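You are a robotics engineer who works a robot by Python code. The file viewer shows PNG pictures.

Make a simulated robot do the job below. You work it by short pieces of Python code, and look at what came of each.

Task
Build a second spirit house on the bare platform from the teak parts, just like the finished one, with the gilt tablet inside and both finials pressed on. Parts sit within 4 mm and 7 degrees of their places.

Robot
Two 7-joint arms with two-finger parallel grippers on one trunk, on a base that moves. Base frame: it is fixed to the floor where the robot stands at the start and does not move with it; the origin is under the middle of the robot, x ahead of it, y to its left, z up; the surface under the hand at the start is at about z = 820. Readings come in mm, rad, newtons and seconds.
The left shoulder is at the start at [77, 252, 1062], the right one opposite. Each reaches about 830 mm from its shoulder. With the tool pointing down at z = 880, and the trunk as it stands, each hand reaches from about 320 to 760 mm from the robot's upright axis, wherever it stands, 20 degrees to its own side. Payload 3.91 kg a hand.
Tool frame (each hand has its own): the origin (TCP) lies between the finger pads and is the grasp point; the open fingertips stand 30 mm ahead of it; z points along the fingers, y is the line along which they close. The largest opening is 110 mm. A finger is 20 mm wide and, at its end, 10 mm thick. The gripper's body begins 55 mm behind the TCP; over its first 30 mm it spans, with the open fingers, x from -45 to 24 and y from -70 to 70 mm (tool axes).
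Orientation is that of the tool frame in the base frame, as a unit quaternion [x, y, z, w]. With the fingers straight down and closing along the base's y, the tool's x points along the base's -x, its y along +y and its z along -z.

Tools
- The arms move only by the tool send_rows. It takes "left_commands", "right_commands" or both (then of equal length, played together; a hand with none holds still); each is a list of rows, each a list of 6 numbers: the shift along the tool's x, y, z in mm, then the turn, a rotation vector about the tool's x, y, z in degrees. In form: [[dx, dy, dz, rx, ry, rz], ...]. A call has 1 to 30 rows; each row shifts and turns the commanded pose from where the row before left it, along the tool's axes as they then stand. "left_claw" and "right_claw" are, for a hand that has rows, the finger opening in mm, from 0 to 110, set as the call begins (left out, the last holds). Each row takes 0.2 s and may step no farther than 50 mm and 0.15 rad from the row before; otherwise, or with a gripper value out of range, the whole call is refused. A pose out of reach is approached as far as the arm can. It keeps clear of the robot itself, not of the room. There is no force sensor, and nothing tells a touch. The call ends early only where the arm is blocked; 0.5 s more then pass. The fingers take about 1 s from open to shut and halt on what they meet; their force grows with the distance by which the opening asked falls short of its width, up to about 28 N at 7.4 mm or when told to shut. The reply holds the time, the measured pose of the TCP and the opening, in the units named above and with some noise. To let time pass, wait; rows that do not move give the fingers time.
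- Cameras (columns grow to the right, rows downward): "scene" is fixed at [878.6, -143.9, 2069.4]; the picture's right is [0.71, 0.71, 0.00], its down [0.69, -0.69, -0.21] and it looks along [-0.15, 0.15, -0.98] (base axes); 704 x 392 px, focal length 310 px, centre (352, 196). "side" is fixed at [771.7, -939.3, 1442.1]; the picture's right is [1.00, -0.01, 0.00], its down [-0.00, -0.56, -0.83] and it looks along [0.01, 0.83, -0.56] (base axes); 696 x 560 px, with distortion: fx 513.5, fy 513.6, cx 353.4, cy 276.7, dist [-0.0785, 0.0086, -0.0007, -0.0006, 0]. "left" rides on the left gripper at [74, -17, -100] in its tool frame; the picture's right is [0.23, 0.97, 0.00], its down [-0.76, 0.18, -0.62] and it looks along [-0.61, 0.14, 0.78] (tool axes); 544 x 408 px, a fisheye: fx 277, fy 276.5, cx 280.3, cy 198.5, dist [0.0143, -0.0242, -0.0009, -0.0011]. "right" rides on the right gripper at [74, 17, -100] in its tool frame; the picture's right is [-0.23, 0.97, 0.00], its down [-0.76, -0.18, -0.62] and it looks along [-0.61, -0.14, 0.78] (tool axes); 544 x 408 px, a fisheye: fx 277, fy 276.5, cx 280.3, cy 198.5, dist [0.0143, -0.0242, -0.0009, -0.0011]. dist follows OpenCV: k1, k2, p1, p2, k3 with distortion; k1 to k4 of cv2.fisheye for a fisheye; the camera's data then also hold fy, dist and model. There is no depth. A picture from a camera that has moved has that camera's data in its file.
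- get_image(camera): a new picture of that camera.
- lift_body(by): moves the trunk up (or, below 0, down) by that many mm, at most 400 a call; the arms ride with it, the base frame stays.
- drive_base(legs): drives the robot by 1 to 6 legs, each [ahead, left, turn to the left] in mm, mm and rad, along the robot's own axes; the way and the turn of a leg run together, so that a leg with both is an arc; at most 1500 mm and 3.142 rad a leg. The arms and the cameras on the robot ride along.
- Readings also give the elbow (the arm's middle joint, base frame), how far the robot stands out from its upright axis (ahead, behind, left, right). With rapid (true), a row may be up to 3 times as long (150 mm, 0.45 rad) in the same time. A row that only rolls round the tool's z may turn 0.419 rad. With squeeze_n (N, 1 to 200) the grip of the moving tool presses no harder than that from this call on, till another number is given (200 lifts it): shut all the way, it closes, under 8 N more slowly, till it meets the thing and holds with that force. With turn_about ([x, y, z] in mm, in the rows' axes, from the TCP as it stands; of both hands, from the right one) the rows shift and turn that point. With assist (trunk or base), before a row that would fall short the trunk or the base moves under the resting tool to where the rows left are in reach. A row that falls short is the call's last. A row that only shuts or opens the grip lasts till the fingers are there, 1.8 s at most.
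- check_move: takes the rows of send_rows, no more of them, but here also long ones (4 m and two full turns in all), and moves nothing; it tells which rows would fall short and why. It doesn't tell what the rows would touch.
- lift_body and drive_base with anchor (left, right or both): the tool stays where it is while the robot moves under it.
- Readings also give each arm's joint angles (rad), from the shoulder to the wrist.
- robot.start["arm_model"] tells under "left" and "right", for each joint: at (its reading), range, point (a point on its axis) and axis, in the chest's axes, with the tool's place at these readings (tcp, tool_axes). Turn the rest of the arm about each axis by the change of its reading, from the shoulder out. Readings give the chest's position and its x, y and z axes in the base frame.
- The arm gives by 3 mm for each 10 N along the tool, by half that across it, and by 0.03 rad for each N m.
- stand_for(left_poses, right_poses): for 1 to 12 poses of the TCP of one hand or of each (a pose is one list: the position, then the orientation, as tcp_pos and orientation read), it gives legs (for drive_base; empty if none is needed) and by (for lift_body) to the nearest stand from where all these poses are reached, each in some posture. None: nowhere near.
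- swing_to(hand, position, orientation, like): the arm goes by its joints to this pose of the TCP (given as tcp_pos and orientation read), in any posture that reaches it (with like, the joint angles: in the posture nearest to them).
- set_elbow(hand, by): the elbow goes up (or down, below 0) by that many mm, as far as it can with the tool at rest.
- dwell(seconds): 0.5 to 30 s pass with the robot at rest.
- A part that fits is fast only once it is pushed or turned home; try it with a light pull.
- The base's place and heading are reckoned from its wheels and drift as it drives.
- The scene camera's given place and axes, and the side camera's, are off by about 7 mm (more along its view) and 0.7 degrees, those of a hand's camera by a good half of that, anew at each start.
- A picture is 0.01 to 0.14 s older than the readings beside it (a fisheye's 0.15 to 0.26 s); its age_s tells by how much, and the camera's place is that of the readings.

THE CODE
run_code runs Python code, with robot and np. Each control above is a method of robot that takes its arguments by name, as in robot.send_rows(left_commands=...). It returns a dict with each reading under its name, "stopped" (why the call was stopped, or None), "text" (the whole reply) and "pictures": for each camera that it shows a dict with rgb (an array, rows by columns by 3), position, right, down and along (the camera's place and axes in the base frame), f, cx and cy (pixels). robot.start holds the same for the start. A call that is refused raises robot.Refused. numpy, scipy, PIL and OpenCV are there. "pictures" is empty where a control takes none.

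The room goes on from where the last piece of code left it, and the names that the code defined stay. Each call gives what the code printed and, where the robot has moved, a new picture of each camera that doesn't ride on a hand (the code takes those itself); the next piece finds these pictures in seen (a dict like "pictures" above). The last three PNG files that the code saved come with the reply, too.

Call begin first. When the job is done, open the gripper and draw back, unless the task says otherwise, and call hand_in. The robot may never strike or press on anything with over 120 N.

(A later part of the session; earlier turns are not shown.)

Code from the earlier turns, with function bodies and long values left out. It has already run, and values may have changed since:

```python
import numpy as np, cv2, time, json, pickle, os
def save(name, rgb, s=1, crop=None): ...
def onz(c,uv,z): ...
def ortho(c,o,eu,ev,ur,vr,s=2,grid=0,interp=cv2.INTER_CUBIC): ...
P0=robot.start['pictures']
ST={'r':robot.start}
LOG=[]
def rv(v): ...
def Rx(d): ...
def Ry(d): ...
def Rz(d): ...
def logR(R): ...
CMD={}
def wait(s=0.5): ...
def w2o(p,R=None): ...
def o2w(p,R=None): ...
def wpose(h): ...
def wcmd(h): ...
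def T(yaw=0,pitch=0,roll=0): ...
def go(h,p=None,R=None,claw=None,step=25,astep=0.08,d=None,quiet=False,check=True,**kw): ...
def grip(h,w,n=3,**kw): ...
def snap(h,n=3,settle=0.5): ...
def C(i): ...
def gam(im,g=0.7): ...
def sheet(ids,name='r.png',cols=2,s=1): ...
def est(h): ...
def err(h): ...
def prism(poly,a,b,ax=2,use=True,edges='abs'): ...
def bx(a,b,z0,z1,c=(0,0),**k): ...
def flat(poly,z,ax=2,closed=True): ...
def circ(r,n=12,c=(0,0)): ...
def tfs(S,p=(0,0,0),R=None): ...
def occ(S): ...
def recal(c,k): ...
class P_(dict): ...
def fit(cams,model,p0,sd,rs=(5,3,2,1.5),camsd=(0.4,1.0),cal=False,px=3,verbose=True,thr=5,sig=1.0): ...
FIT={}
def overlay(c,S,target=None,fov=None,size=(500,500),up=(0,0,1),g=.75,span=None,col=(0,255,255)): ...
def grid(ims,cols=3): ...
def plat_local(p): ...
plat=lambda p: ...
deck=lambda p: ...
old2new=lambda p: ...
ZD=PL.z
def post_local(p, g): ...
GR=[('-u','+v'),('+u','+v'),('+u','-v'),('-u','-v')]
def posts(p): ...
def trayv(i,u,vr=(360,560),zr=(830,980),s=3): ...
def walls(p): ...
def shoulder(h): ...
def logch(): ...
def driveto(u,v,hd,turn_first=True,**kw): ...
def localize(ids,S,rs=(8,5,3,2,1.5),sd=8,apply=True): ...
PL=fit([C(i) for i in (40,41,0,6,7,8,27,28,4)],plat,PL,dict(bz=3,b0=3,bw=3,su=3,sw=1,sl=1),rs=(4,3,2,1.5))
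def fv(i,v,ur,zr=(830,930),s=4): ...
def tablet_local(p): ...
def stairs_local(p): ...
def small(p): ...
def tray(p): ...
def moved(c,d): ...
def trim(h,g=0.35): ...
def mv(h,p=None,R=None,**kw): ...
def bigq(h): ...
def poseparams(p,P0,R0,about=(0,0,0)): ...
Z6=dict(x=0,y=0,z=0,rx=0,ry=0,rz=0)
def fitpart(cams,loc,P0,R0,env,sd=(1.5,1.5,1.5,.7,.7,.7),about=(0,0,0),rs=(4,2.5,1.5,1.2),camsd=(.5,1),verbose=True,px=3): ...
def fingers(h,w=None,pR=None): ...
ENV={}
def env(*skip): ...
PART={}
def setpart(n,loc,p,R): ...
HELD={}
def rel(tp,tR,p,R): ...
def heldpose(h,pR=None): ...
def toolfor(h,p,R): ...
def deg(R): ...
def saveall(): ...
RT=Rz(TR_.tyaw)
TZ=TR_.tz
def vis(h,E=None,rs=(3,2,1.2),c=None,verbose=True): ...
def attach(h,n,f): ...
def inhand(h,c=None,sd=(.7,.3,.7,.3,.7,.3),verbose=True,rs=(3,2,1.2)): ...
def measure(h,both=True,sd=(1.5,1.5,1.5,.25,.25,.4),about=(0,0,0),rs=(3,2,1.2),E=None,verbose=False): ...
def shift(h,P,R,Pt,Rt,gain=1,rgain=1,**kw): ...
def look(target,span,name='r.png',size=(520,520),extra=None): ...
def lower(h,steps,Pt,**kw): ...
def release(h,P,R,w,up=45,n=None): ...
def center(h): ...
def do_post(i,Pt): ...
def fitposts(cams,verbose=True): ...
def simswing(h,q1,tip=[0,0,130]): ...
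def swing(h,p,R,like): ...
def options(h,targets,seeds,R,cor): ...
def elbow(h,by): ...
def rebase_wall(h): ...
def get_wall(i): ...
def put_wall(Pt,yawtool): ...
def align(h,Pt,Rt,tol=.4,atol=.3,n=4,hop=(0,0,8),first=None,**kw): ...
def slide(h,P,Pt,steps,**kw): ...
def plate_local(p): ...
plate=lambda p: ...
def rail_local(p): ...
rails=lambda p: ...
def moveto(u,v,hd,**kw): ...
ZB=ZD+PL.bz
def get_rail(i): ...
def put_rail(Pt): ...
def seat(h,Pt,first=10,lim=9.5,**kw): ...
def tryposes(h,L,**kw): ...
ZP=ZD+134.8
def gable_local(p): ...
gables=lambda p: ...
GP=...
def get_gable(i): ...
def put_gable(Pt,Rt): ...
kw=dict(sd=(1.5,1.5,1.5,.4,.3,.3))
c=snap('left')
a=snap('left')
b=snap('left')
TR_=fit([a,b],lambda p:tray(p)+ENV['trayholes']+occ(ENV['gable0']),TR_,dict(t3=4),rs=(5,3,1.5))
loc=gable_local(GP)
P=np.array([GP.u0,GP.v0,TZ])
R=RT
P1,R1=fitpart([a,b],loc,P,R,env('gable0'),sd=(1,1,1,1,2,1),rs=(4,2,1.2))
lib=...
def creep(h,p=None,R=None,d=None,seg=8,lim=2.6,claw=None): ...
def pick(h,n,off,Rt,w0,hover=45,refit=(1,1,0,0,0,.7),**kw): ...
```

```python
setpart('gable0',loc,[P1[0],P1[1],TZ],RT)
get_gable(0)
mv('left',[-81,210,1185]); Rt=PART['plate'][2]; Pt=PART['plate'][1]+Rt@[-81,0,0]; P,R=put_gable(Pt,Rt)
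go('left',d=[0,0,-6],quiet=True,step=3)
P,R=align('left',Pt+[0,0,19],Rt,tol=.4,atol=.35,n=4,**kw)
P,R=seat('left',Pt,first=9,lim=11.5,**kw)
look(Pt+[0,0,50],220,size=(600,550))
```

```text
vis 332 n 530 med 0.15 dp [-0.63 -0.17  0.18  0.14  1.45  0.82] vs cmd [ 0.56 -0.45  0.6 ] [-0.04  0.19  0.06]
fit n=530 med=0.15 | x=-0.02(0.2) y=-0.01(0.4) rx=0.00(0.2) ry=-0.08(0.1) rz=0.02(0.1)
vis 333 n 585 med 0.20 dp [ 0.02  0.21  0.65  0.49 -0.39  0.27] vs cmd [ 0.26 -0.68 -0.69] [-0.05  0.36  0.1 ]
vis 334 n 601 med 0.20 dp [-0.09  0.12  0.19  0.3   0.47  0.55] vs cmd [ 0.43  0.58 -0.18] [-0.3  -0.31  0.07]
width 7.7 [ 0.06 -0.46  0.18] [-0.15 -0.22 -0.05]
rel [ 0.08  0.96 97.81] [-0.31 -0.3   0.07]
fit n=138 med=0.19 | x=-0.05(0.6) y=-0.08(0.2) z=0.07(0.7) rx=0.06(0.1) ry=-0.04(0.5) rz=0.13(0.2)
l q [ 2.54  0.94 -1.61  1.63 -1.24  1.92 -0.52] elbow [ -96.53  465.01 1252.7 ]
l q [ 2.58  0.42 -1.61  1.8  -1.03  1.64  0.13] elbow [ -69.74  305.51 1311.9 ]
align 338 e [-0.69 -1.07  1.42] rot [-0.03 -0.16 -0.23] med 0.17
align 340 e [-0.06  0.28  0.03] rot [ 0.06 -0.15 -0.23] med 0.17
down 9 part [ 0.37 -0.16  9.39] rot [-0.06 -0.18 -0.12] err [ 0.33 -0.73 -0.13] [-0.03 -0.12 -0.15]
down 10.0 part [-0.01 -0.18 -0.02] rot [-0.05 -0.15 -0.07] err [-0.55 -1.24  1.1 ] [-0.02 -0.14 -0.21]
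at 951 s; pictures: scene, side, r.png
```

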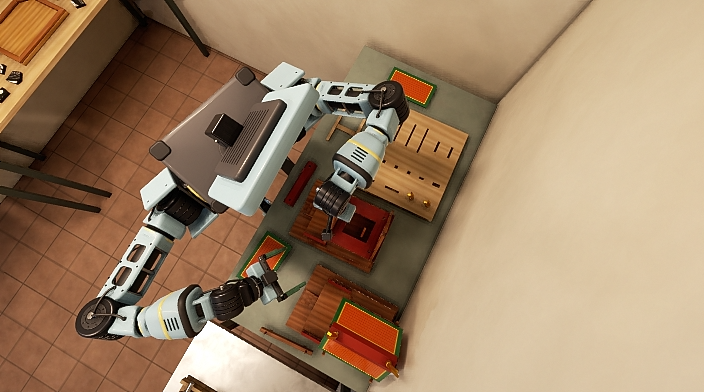

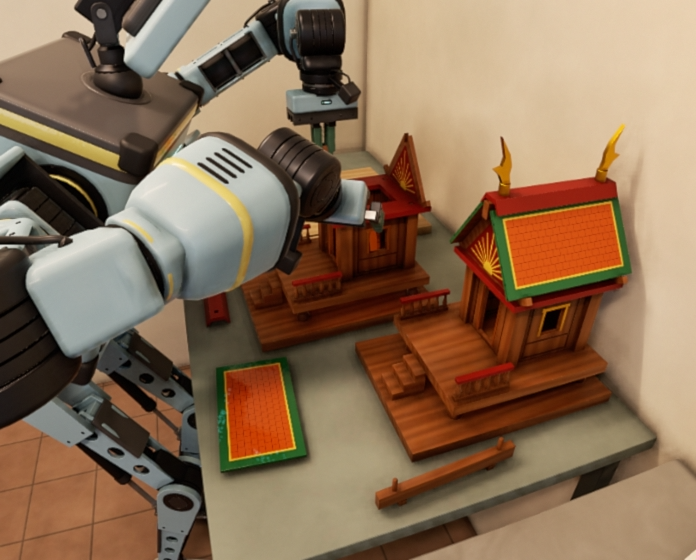

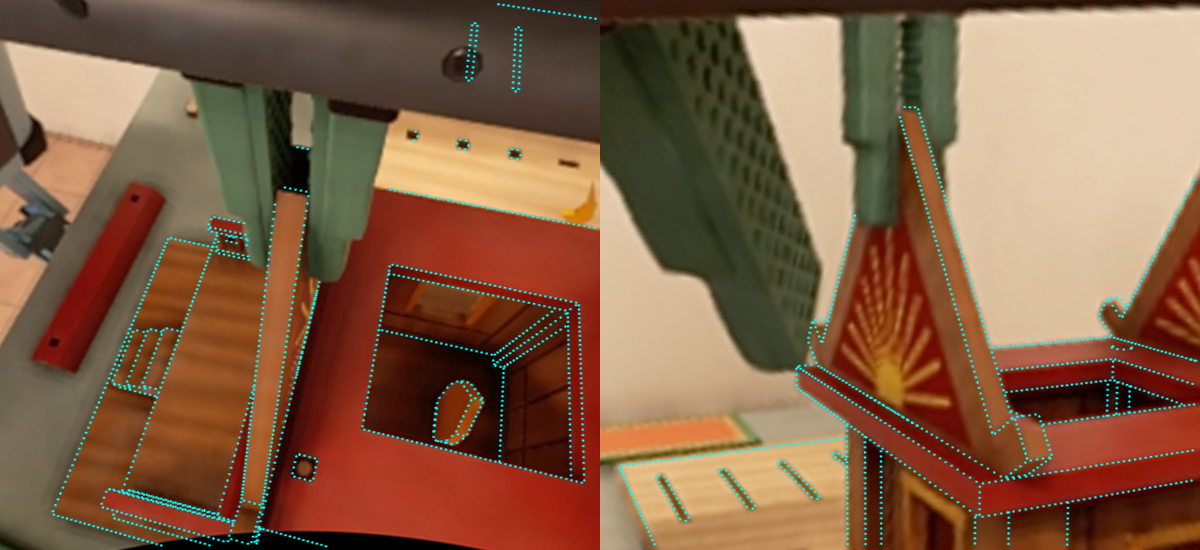

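```python
release('left',Pt,Rt,28,up=75); saveall()
def house_core():
    S=plat(PL)[:1]+plat(PL)[8:9]
    for i,(u,v) in enumerate(((65,-60),(-65,-60),(-65,60),(65,60))): S+=tfs(post_local(P_({**TR_,'ps':21.8}),GR[i])[:1],[u,v,ZD])
    S+=[bx(6,107,ZD,ZD+122,(s*65,0),use=False) for s in(-1,1)]+[bx(117,6,ZD,ZD+122,(0,s*60),use=False) for s in(-1,1)]
    S+=[bx(188,170,ZP-10,ZP)]
    for s in(-1,1): S+=tfs(rail_local(TR_),[-130,s*97,ZD])
    return S+tfs(stairs_local(TR_),[-207.7,0,ZB],Rz(-90))
HC=house_core(); fids=[13,14,15,16,17,311,47]
q=old2new([903,-611,0]); print(q)
FH=fit([C(i) for i in fids],lambda p:tfs(HC,[p.u,p.v,p.z],Rz(p.yaw)),dict(u=q[0]+4,v=q[1]+4,z=0,yaw=-2.3),dict(u=8,v=8,z=1,yaw=2),rs=(10,6,4,2,1.2))
FC=dict(zip(fids,FIT['cams'])); FP=np.array([FH.u,FH.v,0]); FR=Rz(FH.yaw)
save('r.png',np.hstack([overlay(FC[i],FIT['S'],size=(500,450),span=330) for i in (13,15,311)]))
a=gam(ortho(FC[16],FP+FR@[-105,0,0],-FR[:,1],[0,0,1],(-110,110),(1020,1200),3.5,10),.8)
save('l.png',np.hstack([a,gam(ortho(FC[17],FP,-FR[:,0],[0,0,1],(-125,125),(1070,1250),3.5,10),.8)]))
```

```text
[ 148.69 -312.82    0.  ]
fit n=3685 med=0.22 | u=150.62(0.2) v=-311.25(0.2) z=0.39(0.2) yaw=-2.00(0.0)
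at 955 s; pictures: scene, side, r.png, l.png
```

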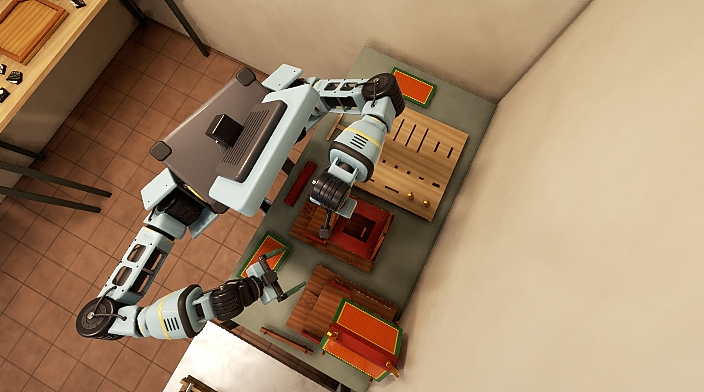

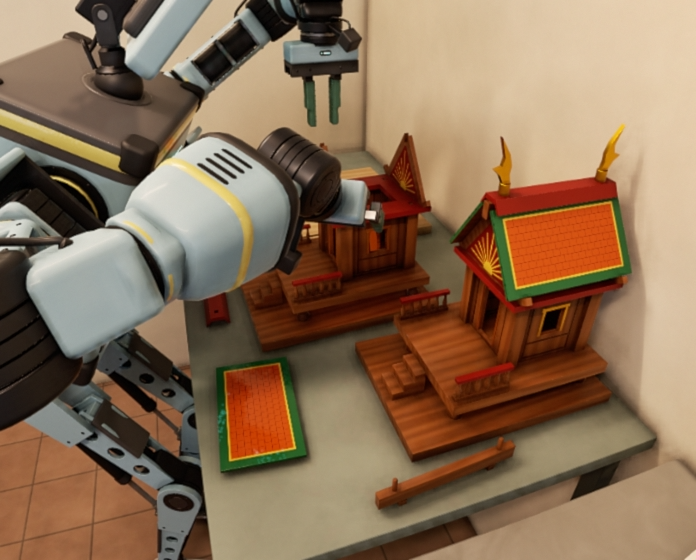

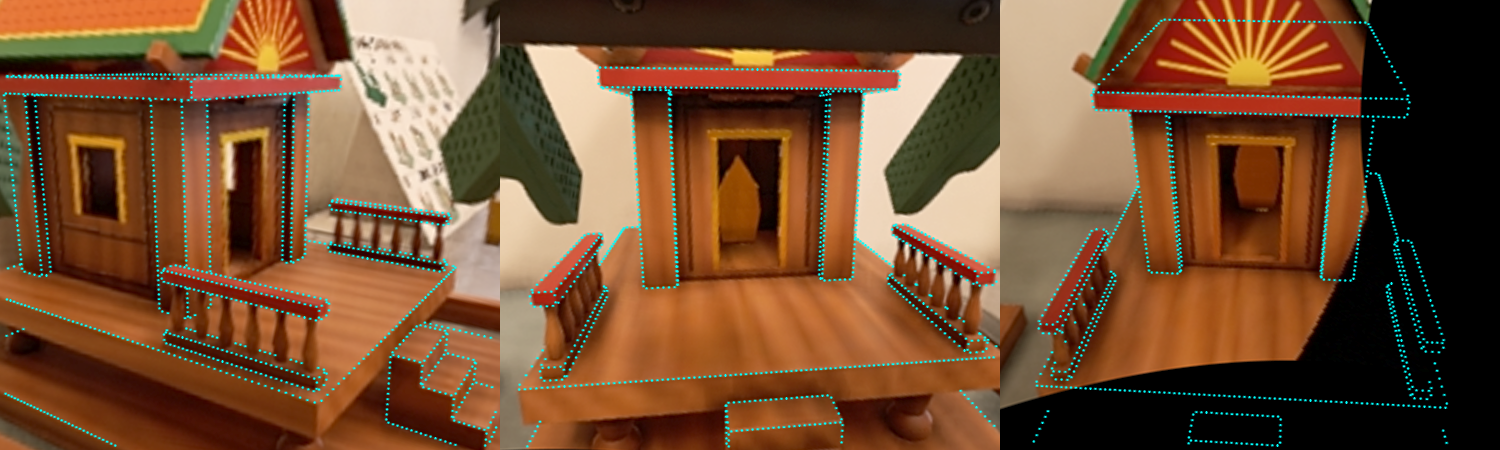

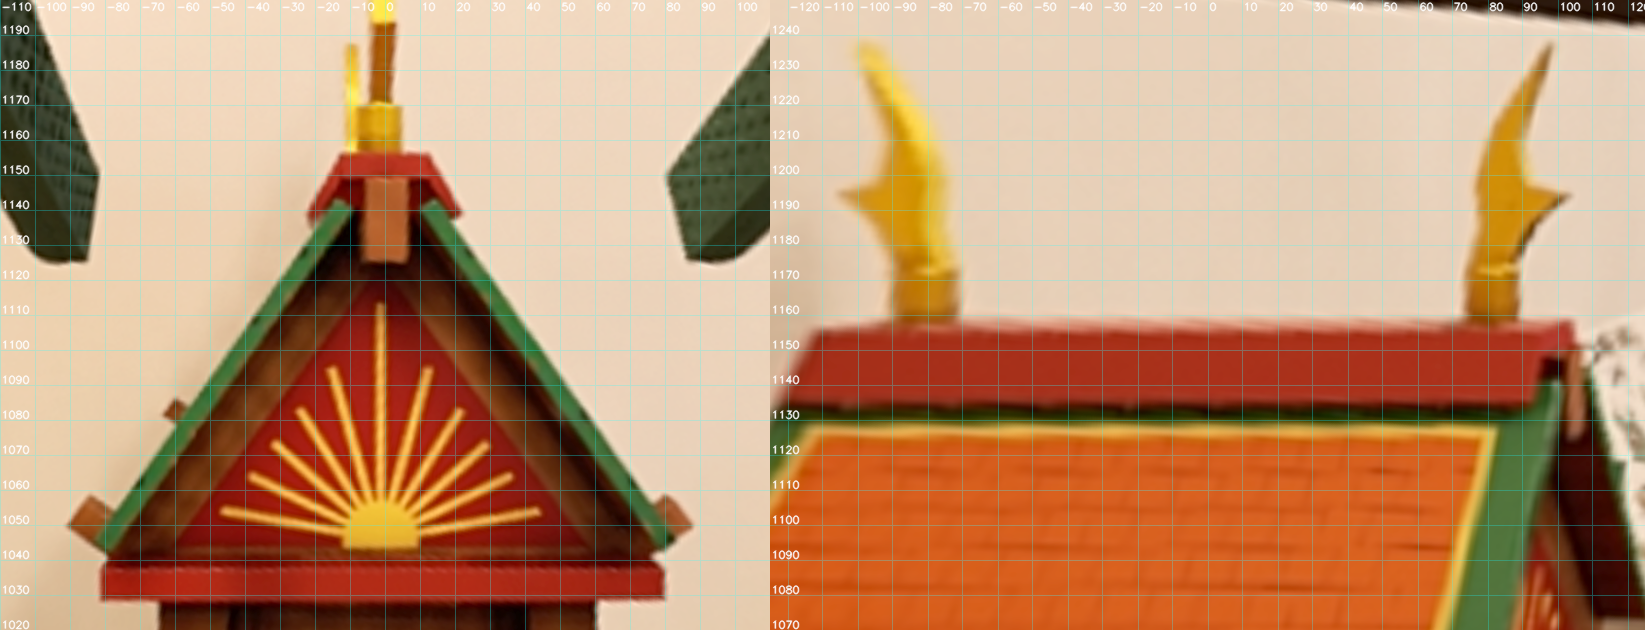

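```python
def panel_local(p,lines=True):
    # x along the ridge, y up the slope from the eave, z out of the underside
    S=[prism([(-p.pL/2,0),(p.pL/2,0),(p.pL/2,p.pW),(-p.pL/2,p.pW)],0,p.pt)]
    if lines: S.append(flat([(-p.pL/2+p.fs,p.f0),(p.pL/2-p.fs,p.f0),(p.pL/2-p.fs,p.pW-p.f1),(-p.pL/2+p.fs,p.pW-p.f1)],p.pt))
    return S
def panel_pose(p,s):
    "s=-1: right side (-v), s=+1: left side"
    R=(np.eye(3) if s<0 else Rz(180))@Rx(p.pa); return np.array([p['px%d'%(s>0)],s*p.py,ZP+p.pz]),R
def beam_local(p): return [bx(p.bL,p.bW,0,p.bH)]
def cap_local(p):
    half=[(p.c1,p.cT),(p.c2,p.cz2),(p.c3,p.cz3),(p.c4,0)]
    return [prism(half+[(-y,z) for y,z in half[::-1]],-p.cL/2,p.cL/2,ax=0)]
def roof(p):
    S=sum([tfs(panel_local(p),*panel_pose(p,s)) for s in(-1,1)],[])
    S+=tfs(beam_local(p),[p.bx,0,ZP+p.bz])+tfs(cap_local(p),[p.bx,0,ZP+p.bz+p.bH])
    for s in(-1,1): S+=tfs(gable_local(p),[s*81,0,ZP])
    return S
RP=P_({**GP,**dict(pL=212,pW=120,pt=5,fs=13,f0=14,f1=11,pa=54.75,py=77,pz=10.5,px0=0,px1=0,bL=212,bW=12,bH=24,bx=0,bz=92,cL=208,c1=13,cT=7,c2=22,cz2=-9,c3=18,cz3=-12,c4=9)})
fids=[13,14,16,17,311]
RP=fit([C(i) for i in fids],lambda p:tfs(roof(p)+HC,FP,FR),RP,dict(pL=3,pW=3,pt=1,fs=2,f0=3,f1=3,pa=1,py=2,pz=2,px0=2,px1=2,bL=3,bW=1,bH=2,bx=1,bz=1,cL=4,c1=2,cT=2,c2=2,cz2=2,c3=2,cz3=2,c4=2,hy=1,hh=2,hw=2),rs=(3,2,1.5,1.2),px=2)
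FC=dict(zip(fids,FIT['cams']))
save('r.png',np.hstack([overlay(FC[i],FIT['S'],FP+[-40,0,1100],size=(750,600),span=sp) for i,sp in ((16,230),(17,300))]))
```

```text
fit n=5843 med=0.19 | pL=210.15(0.5) pW=120.50(0.5) pt=5.52(0.1) fs=13.10(0.3) f0=16.15(0.2) f1=12.75(0.5) pa=54.64(0.1) py=79.11(0.1) pz=8.68(0.1) px0=0.31(0.3) px1=0.16(0.2) bL=211.14(1.5) bW=12.05(0.3) bH=24.04(0.4) bx=0.37(0.7) bz=92.10(0.3) cL=202.69(1.6) c1=12.58(0.4) cT=7.63(0.3) c2=22.76(0.4) cz2=-10.13(0.3) c3=18.12(0.7) cz3=-11.10(0.3) c4=12.51(0.6) hy=77.27(0.2) hh=15.90(0.2) hw=12.73(0.4)
at 955 s; pictures: r.png
```

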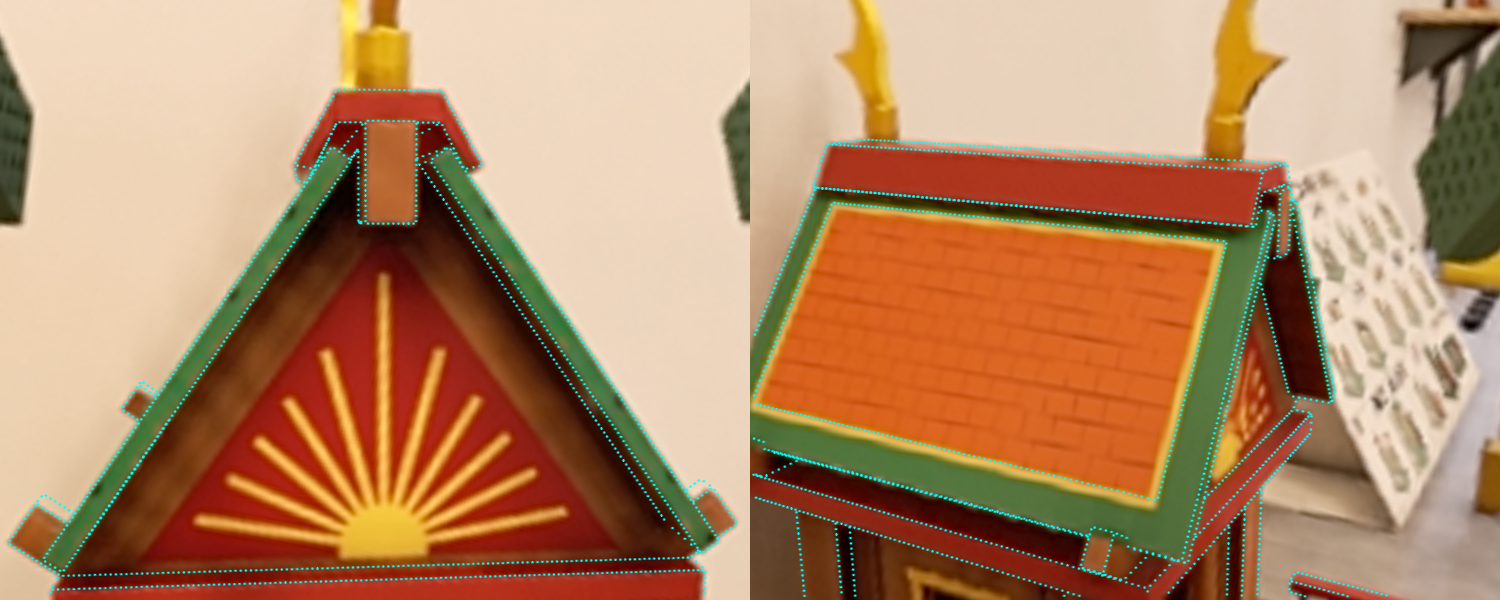

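```python
GP.update(hy=79,hh=16,hw=9.5); RP.update(hy=79,hh=16,hw=9.5)
for i in(0,1): setpart('gable%d'%i,gable_local(GP),*PART['gable%d'%i][1:])
ENV['model']=tfs(HC+roof(RP),FP,FR)
mv('left',[-130,170,1220],T(40,10),claw=110)
tryposes('left',[([-130,190,1190],T(-50,45)),([-130,190,1190],T(-40,45))])
mv('right',[-190,-330,1100],T(-270,20)); mv('right',[-180,-420,1040],T(-180,0)); bigq('right'); mv('right',[-170,-450,1020],T(-90,0)); mv('right',[-120,-483,960],T(0,10),claw=50); bigq('right')
a=snap('right'); b=snap('left'); sheet([a['id'],b['id']],s=1.3)
```

```text
left hand would fall short: row 3, 4, 5, 6, 7, 8, 9, 10, 11, 12, 13, 14 (row 3: the arm would meet the robot's body; short by 3.0 mm and 0.122 rad; th
left hand would fall short: row 3, 4, 5, 6, 7, 8, 9, 10, 11, 12, 13 (row 3: the arm would meet the robot's body; short by 3.0 mm and 0.122 rad; the la
r q [ 2.45  1.18 -1.82  1.93 -1.37  1.66  0.43] elbow [-467.15 -519.76 1201.5 ]
r q [ 2.2   1.17 -1.79  1.71 -1.55  1.34 -2.92] elbow [-456.82 -522.04 1163.2 ]
at 976 s; pictures: scene, side, r.png
```

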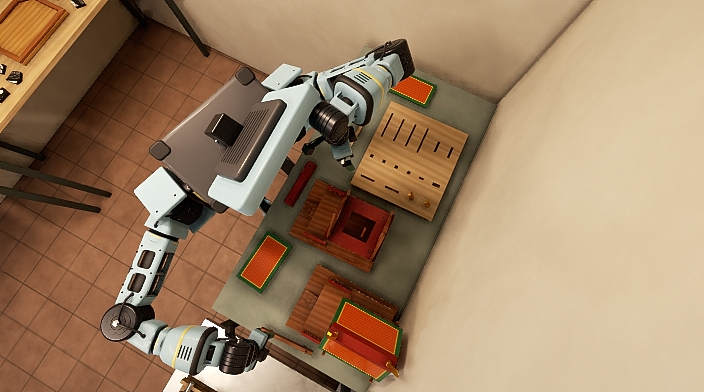

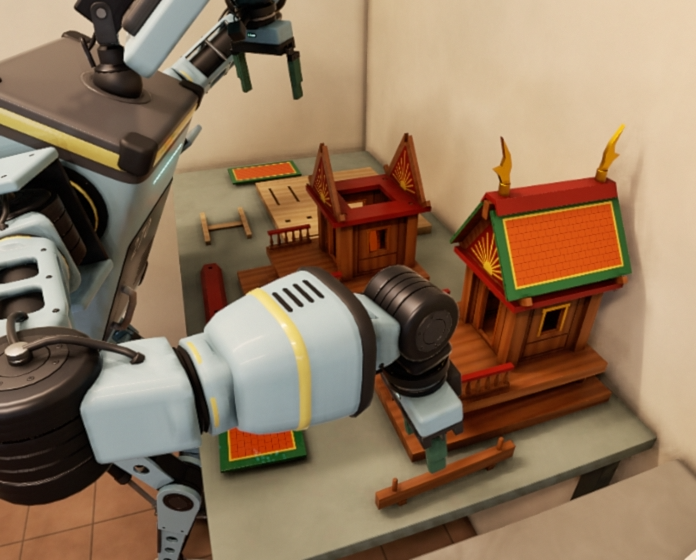

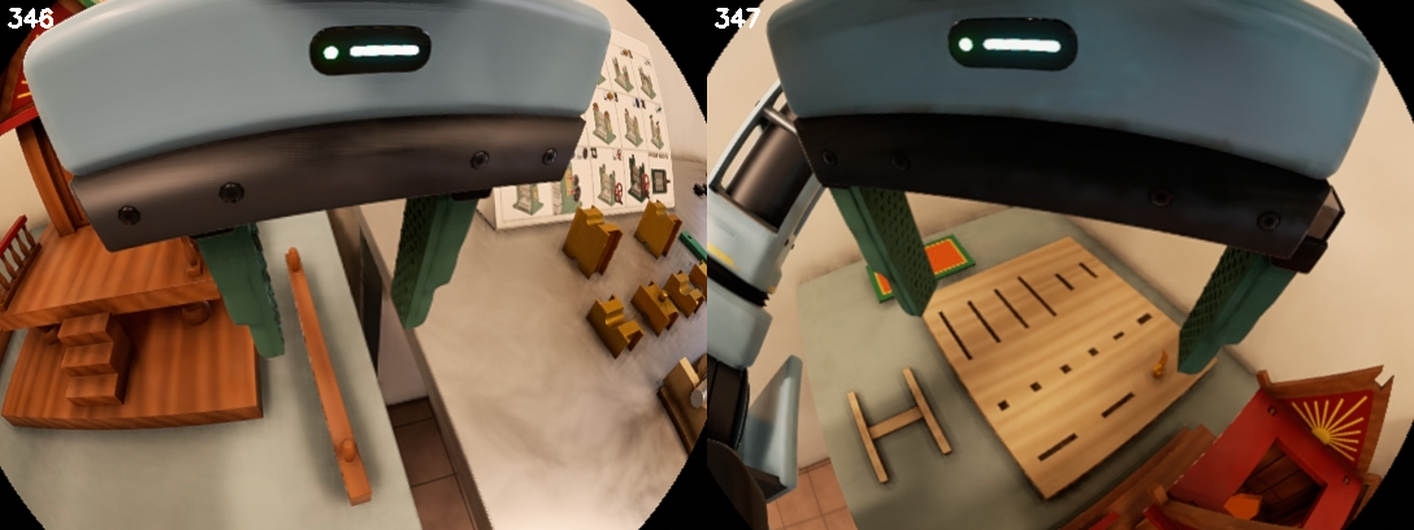

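```python
def beam_full(p):
    S=[bx(p.bL,p.bW,0,p.bH)]
    S+=[bx(p.kL,p.kW,-p.kH,0,(s*p.ku,0)) for s in(-1,1)]
    S+=[prism(circ(2.6,8,(s*p.gu,0)),p.bH,p.bH+p.gl,use=False) for s in(-1,1)]
    return S
BP=P_(bL=210,bW=12,bH=24,kL=8,kW=12,kH=8,ku=72,gu=81,gl=18,u=-72,v=-477,z=828.5,yaw=1)
c=C(346); print(onz(c,[[543-357/1.3,407-502/1.3],[543-293/1.3,407-262/1.3]],852))
Q=onz(c,[[543-359/1.3,407-498/1.3],[543-292/1.3,407-255/1.3]],852); d=Q[1]-Q[0]; BP.update(yaw=np.degrees(np.arctan2(d[1],d[0])),u=Q[0][0]+105,v=Q[0][1]+105*d[1]/d[0])
beam=lambda p: tfs(beam_full(p),[p.u,p.v,p.z],Rz(p.yaw))
BP=fit([C(i) for i in(346,18,19,21)],lambda p:beam(p)+ENV['model'],BP,dict(u=5,v=4,z=2,yaw=2,bL=1),rs=(6,4,2,1.5))
cs_=FIT['cams']; Pb=np.array([BP.u,BP.v,BP.z]); Rb=Rz(BP.yaw)
save('r.png',np.vstack([gam(ortho(cs_[j],Pb+Rb@[0,6,0],Rb[:,0],[0,0,1],(-115,115),(-20,50),5,10),.7) for j in(1,2)]))
```

```text
[[-174.08 -475.4   852.  ]
 [  27.76 -471.3   852.  ]]
fit n=1898 med=0.25 | u=-67.84(0.4) v=-473.97(0.2) z=829.89(0.2) yaw=2.00(0.1) bL=209.86(0.8)
at 976 s; pictures: r.png
```

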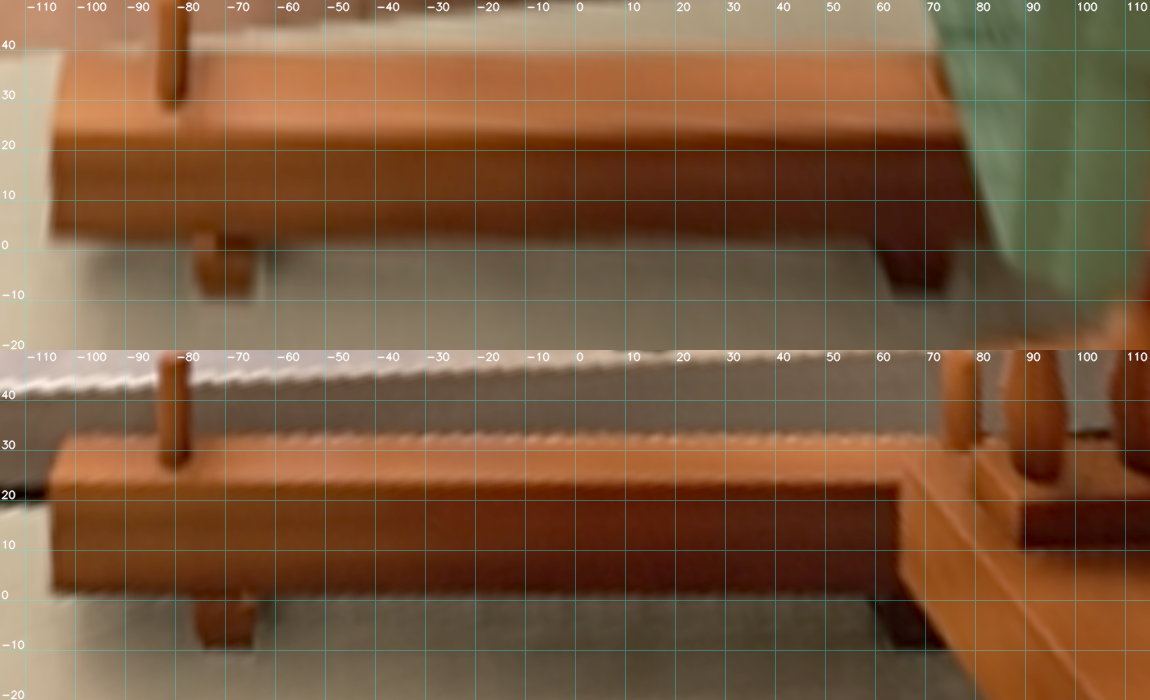

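```python
mv('right',[-120,-470,990],T(-60,0)); mv('right',[-100,-474,990],T(-178,-10)); mv('right',[-68,-474,935],T(-178,-10),claw=40); bigq('right'); a=snap('right')
BP.update(bH=22.5,z=831.3,kH=10.5,kL=10,ku=71)
BP=fit([C(i) for i in(346,18,19,21)]+[a],lambda p:beam(p)+ENV['model'],BP,dict(u=2,v=2,z=2,yaw=1,bL=1,bH=2,bW=.5,kL=2,kW=1,kH=1,ku=2),rs=(2.5,2,1.2),px=2)
save('r.png',np.vstack([overlay(FIT['cams'][2],beam(BP),span=240,size=(1100,260)),overlay(FIT['cams'][4],beam(BP),span=240,size=(1100,260),up=(0,1,0))]))
```

```text
r q [ 2.09  1.01 -1.75  1.54 -1.56  1.29  0.18] elbow [-407.32 -508.39 1157.4 ]
fit n=3652 med=0.21 | u=-67.92(0.4) v=-473.60(0.1) z=831.20(0.2) yaw=1.99(0.1) bL=209.67(0.7) bH=22.90(0.2) bW=12.00(0.1) kL=11.63(0.8) kW=11.86(0.6) kH=10.86(0.5) ku=70.09(0.5)
at 987 s; pictures: scene, side, r.png
```

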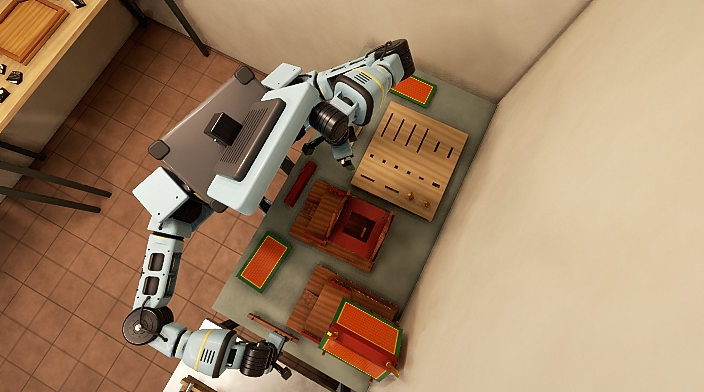

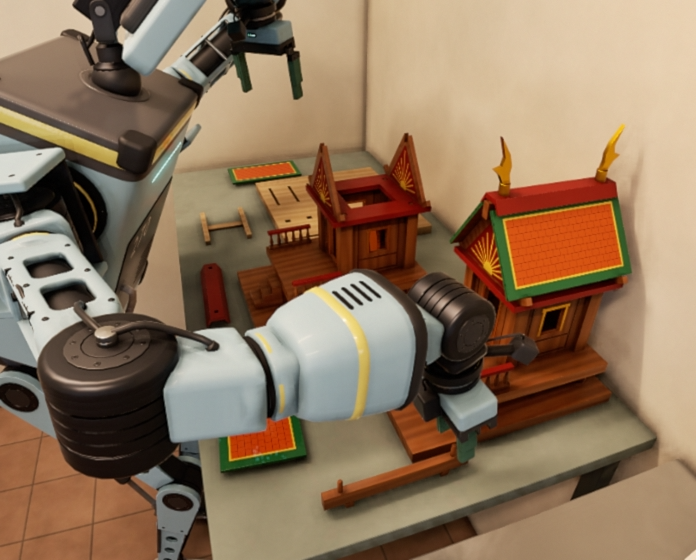

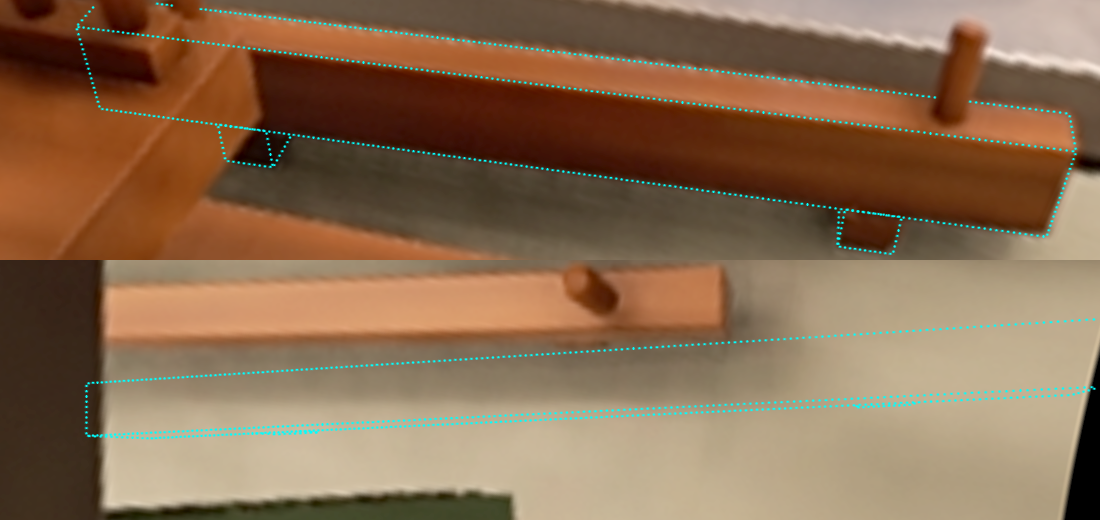

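```python
for r in LOG[-7:]: print(r['time_s'],o2w(r['right_tcp_pos']),r['right_opening'],np.array(r['right_joint angles']),r['chest position'],r['robot x, y, heading'],r['stopped'])
s0=P0['scene']['rgb']; s1=seen['scene']['rgb']
save('r.png',np.hstack([s0[40:392,190:480],s1[40:392,190:480]]),2.2)
save('l.png',a['rgb'][::-1,::-1],1.3)
```

```text
975.1 [-119.97 -484.54  959.7 ] 49.8 [ 2.2   1.17 -1.79  1.71 -1.55  1.34 -2.92] [363.1, -145.1, 1152.9] [317.1, -145.2, 0.019] None
975.6 [-119.78 -484.61  960.2 ] 49.8 [ 2.21  1.17 -1.79  1.71 -1.55  1.34 -2.92] [363.1, -145.1, 1153.0] [317.1, -145.2, 0.019] None
976.1 [-119.75 -484.52  960.2 ] 49.8 [ 2.21  1.17 -1.79  1.71 -1.55  1.34 -2.92] [363.1, -145.1, 1153.0] [317.1, -145.2, 0.019] None
979.5 [-119.88 -469.62  990.1 ] 49.8 [ 2.26  1.06 -1.8   1.63 -1.46  1.54 -1.86] [361.8, -147.0, 1154.8] [317.1, -145.2, 0.019] None
985.4 [ -99.57 -472.78  989.1 ] 49.8 [ 2.2   1.1  -1.75  1.66 -1.52  1.38  0.2 ] [360.0, -145.4, 1162.7] [317.1, -145.2, 0.019] None
986.7 [ -69.35 -474.89  935.2 ] 39.3 [ 2.09  1.01 -1.75  1.54 -1.56  1.29  0.18] [361.7, -146.8, 1155.2] [317.1, -145.2, 0.019] None
987.2 [ -69.5  -474.73  935.6 ] 39.3 [ 2.09  1.01 -1.75  1.54 -1.56  1.29  0.18] [361.7, -146.8, 1155.2] [317.1, -145.2, 0.019] None
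at 987 s; pictures: r.png, l.png
```

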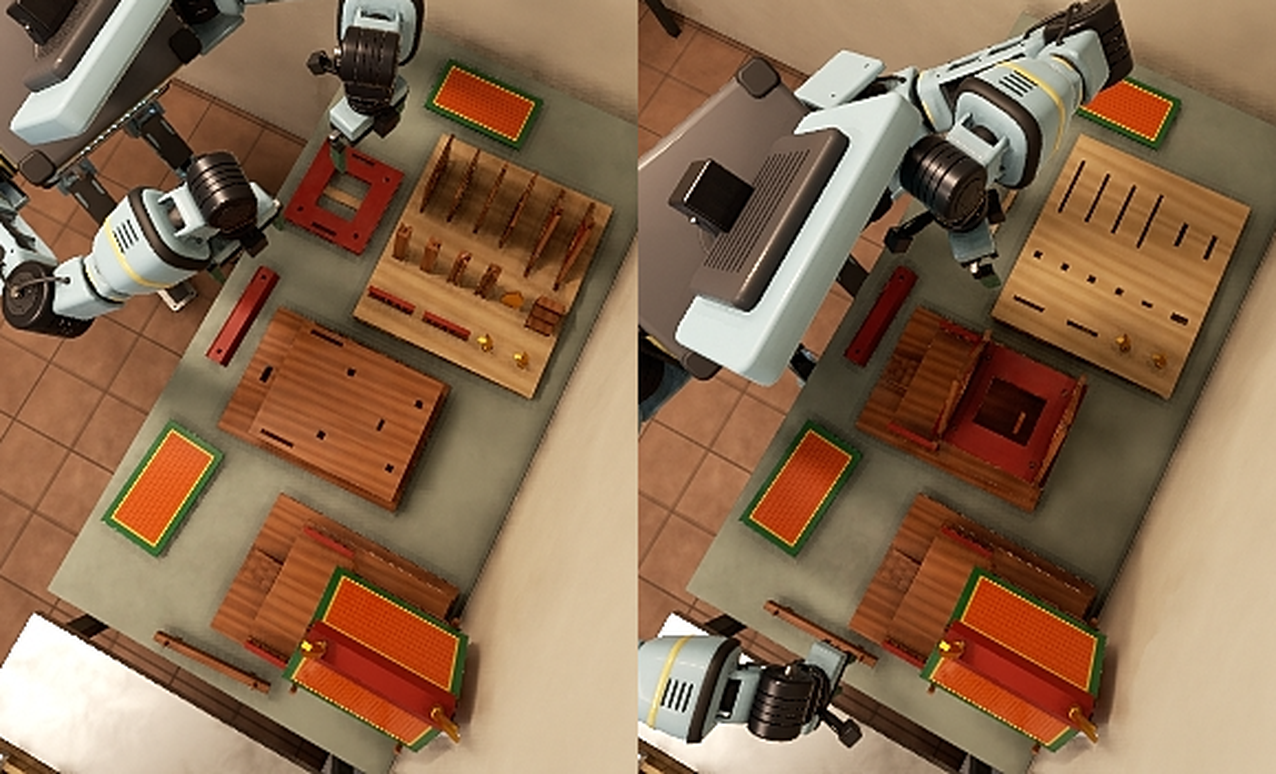

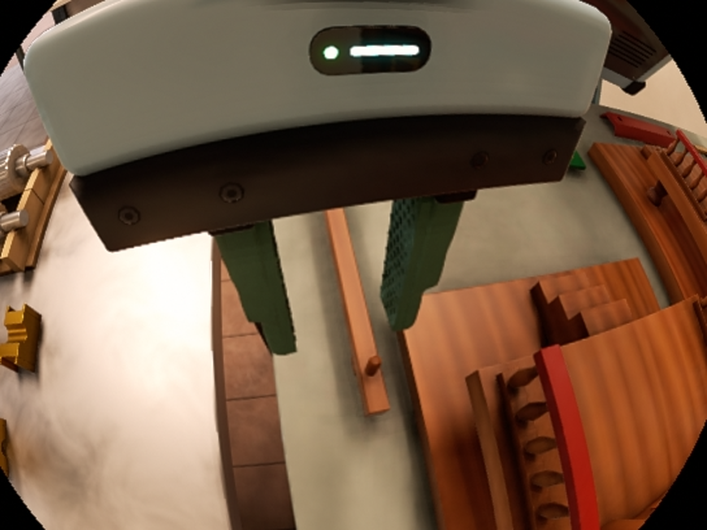

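```python
mv('right',[-130,-462,975],T(-178,-10),claw=60); b=snap('right')
mv('right',[-150,-440,960],T(-110,15)); c=snap('right')
Q=onz(a,[[543-377/1.3,407-412/1.3],[543-336/1.3,407-212/1.3]],854); print(Q); d=Q[0]-Q[1]; d/=np.linalg.norm(d)
BP.update(yaw=np.degrees(np.arctan2(d[1],d[0])),u=Q[0][0]-105*d[0],v=Q[0][1]-105*d[1],bL=210,bH=23,kH=10.8)
BP=fit([a,b,c],lambda p:beam(p)+ENV['model'],BP,dict(u=4,v=3,z=1,yaw=2,kL=1,ku=1),rs=(5,3,2,1.2),px=2)
save('r.png',np.vstack([overlay(FIT['cams'][2],beam(BP),span=240,size=(1100,300)),overlay(FIT['cams'][1],beam(BP),span=240,size=(1100,260),up=(0,1,0))]))
```

```text
[[ -28.49 -459.52  854.  ]
 [-164.81 -455.5   854.  ]]
fit n=2153 med=0.22 | u=-133.94(0.3) v=-455.50(0.1) z=831.01(0.3) yaw=-0.72(0.1) kL=11.72(0.7) ku=70.16(0.5)
at 993 s; pictures: scene, side, r.png
```

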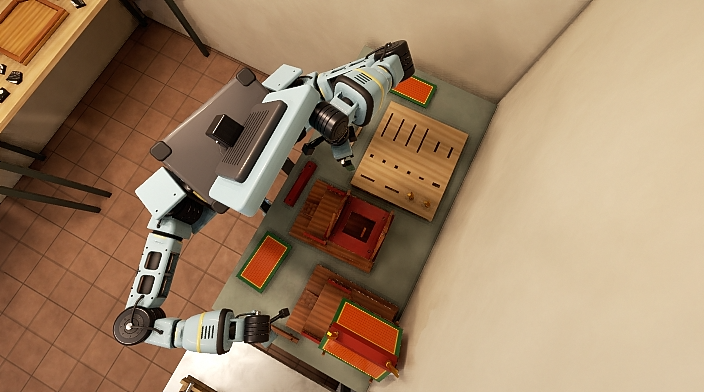

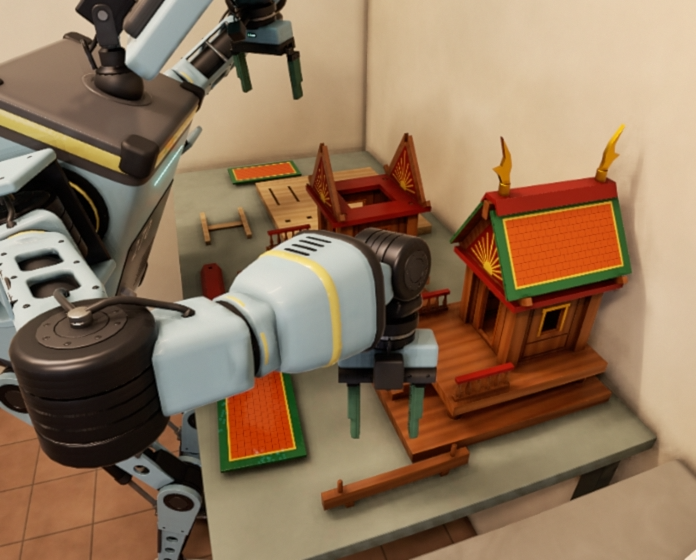

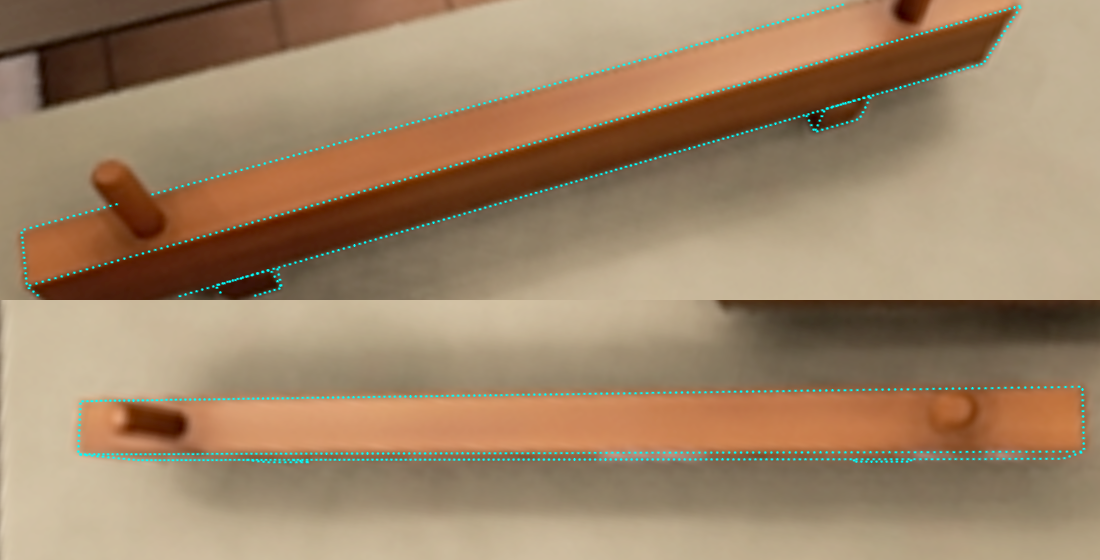

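```python
setpart('beam',beam_full(BP),[BP.u,BP.v,BP.z],Rz(BP.yaw))
mv('right',[-138,-455,945],T(-180.7,-10),claw=36)
f=pick('right','beam',[-4,0,32],T(180,-10),36,hover=50,refit=(1,1,0,0,0,.5))
go('right',d=[0,0,15],step=5,quiet=True); go('right',d=[-20,0,110],quiet=True); center('right')
p2,R2,t=inhand('right',sd=(.7,.3,.7,.3,.5,.3)); HELD['right']=('beam',p2,R2)
mv('left',[-10,260,1210],T(90,0)); mv('left',[0,260,1210],T(180,0)); bigq('left')
tryposes('left',[([0,185,1195],T(270,45)),([0,185,1195],T(265,35))])
b=snap('left')
def fitgables(cams):
    ns=['gable0','gable1']; p0={};sd={}
    for n in ns:
        for k,s in zip(Z6,(.4,.4,.2,.2,1.5,.4)): p0[n+k]=0; sd[n+k]=s
    def poses(p): return {n:poseparams(P_({k:p[n+k] for k in Z6}),PART[n][1],PART[n][2]) for n in ns}
    E=env(*ns)
    p=fit(cams,lambda p:sum([tfs(PART[n][0],*v) for n,v in poses(p).items()],[])+E,p0,sd,rs=(4,2.5,1.5,1.2),camsd=(.6,1.2),verbose=False)
    for n,(P,R) in poses(p).items(): print(n,P-[0,0,ZP],'notch',P+R@[0,0,92]-[0,0,ZP],deg(R))
    print(FIT['med']); return poses(p)
gp=fitgables([b])
save('r.png',np.hstack([overlay(FIT['cams'][0],FIT['S'],[0,0,1090],span=260,size=(700,520)),overlay(t,tfs(PART['beam'][0],p2,R2),up=(0,0,-1),span=220,size=(520,520))]))
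```

```text
vis 351 n 635 med 0.31 dp [-0.55  1.36 -0.69  0.71 -0.08 -0.8 ] vs cmd [-1.02  0.83 -0.59] [ 0.02 -0.03 -0.23]
fit n=637 med=0.28 | x=0.01(1.0) y=0.01(0.2) rz=0.04(0.1)
vis 352 n 507 med 0.29 dp [-1.17  0.7   0.23 -0.16  0.27 -0.58] vs cmd [ 0.12  1.45 -0.03] [-0.05 -0.04  0.21]
vis 353 n 483 med 0.32 dp [-0.91  0.41  1.2  -1.27 -0.43  0.47] vs cmd [ 0.13 -0.84 -0.04] [-0.09 -0.08  0.22]
width 10.9 [ 1.43 -0.35 -0.69] [-0.04 -0.07  0.14]
rel [-1.79 -0.87 32.14] [ 0.05 -0.08  0.24]
fit n=118 med=0.20 | x=0.02(0.7) y=0.01(0.1) z=-0.10(0.6) rx=0.21(0.2) ry=-0.02(0.5) rz=0.30(0.1)
l q [ 2.81  1.06 -1.76  1.83 -1.06  1.94  1.14] elbow [-140.99  506.63 1276.6 ]
l q [ 2.59  1.29 -1.63  1.98 -0.85  1.25  2.65] elbow [-161.42  550.79 1207.7 ]
gable0 [-81.21   0.06  -0.01] notch [-80.75   0.06  91.99] [-0.    0.29 -0.08]
gable1 [80.78  0.33  0.01] notch [80.79  0.31 92.01] [0.01 0.01 0.11]
0.24012401530558242
at 1025 s; pictures: scene, side, r.png
```

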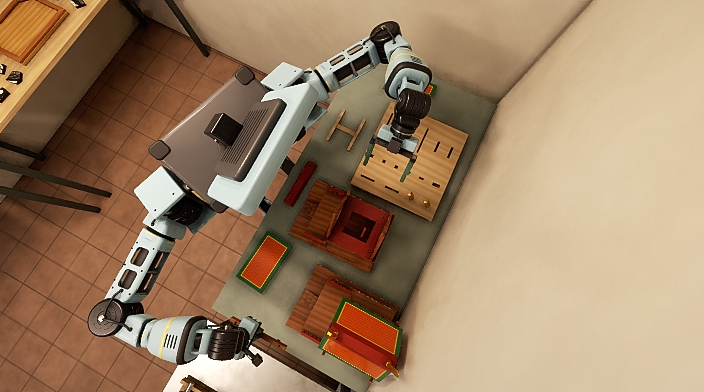

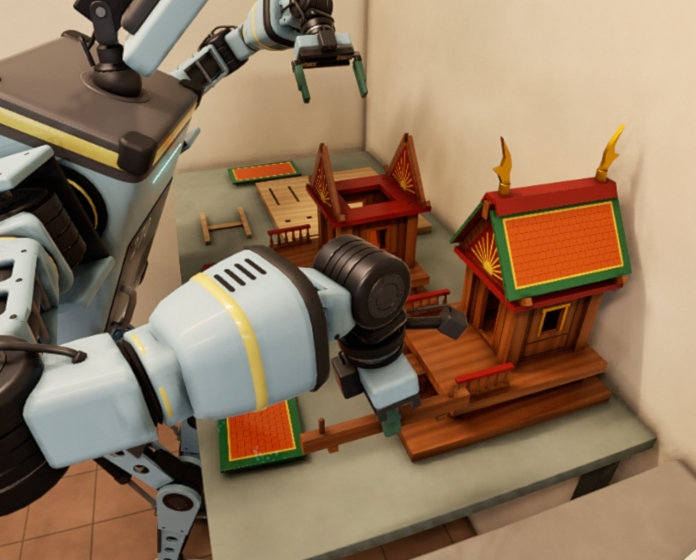

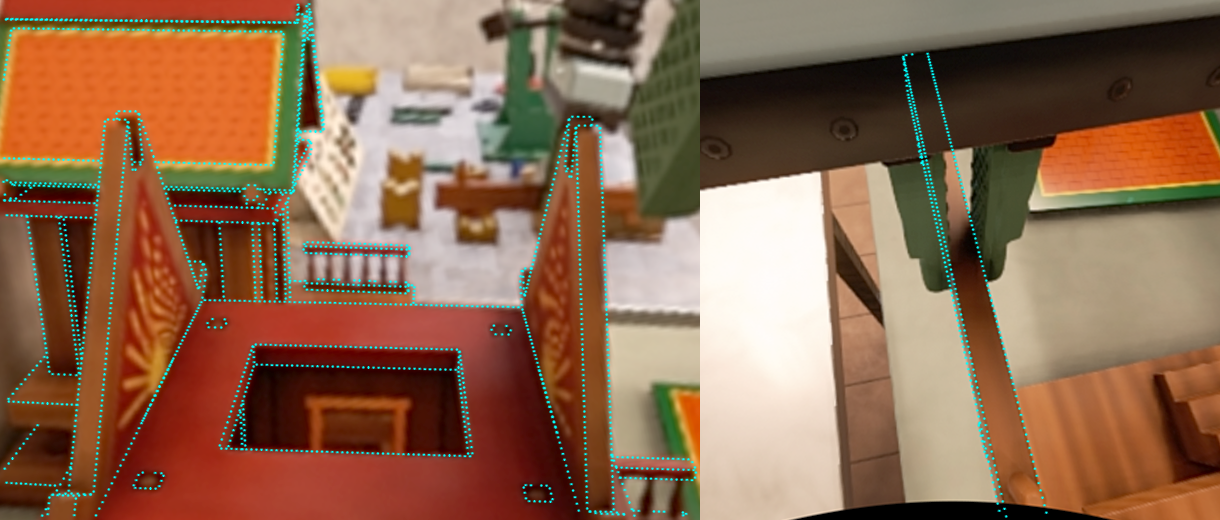

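```python
mv('right',[-170,-420,1100]); mv('right',[-150,-300,1200]); bigq('right'); mv('right',[-80,-120,1220]); 
Pt=np.array([0,.2,ZP+92.2]); Rt=Rz(.1)
mv('right',*toolfor('right',Pt+[0,0,55],Rt)); bigq('right')
creep('right',*toolfor('right',Pt+[0,0,34],Rt))
kw=dict(sd=(1.5,1.5,1.5,.3,.4,.4))
P,R=measure('right',**kw); print(P-Pt,deg(R),np.array(list(FIT['sd'].values())))
look(Pt+[0,0,30],250,size=(750,500))
```

```text
r q [ 2.59  0.89 -1.52  1.89 -1.18  1.78  0.75] elbow [-404.41 -484.91 1271.3 ]
r q [ 2.59 -0.07 -1.55  1.13 -1.19  1.67  0.93] elbow [-234.97 -227.83 1319.  ]
[ 0.74 -1.74 34.03] [-0.08  0.11 -0.37] [0.41 0.19 0.19 0.2  0.12 0.14]
at 1037 s; pictures: scene, side, r.png
```

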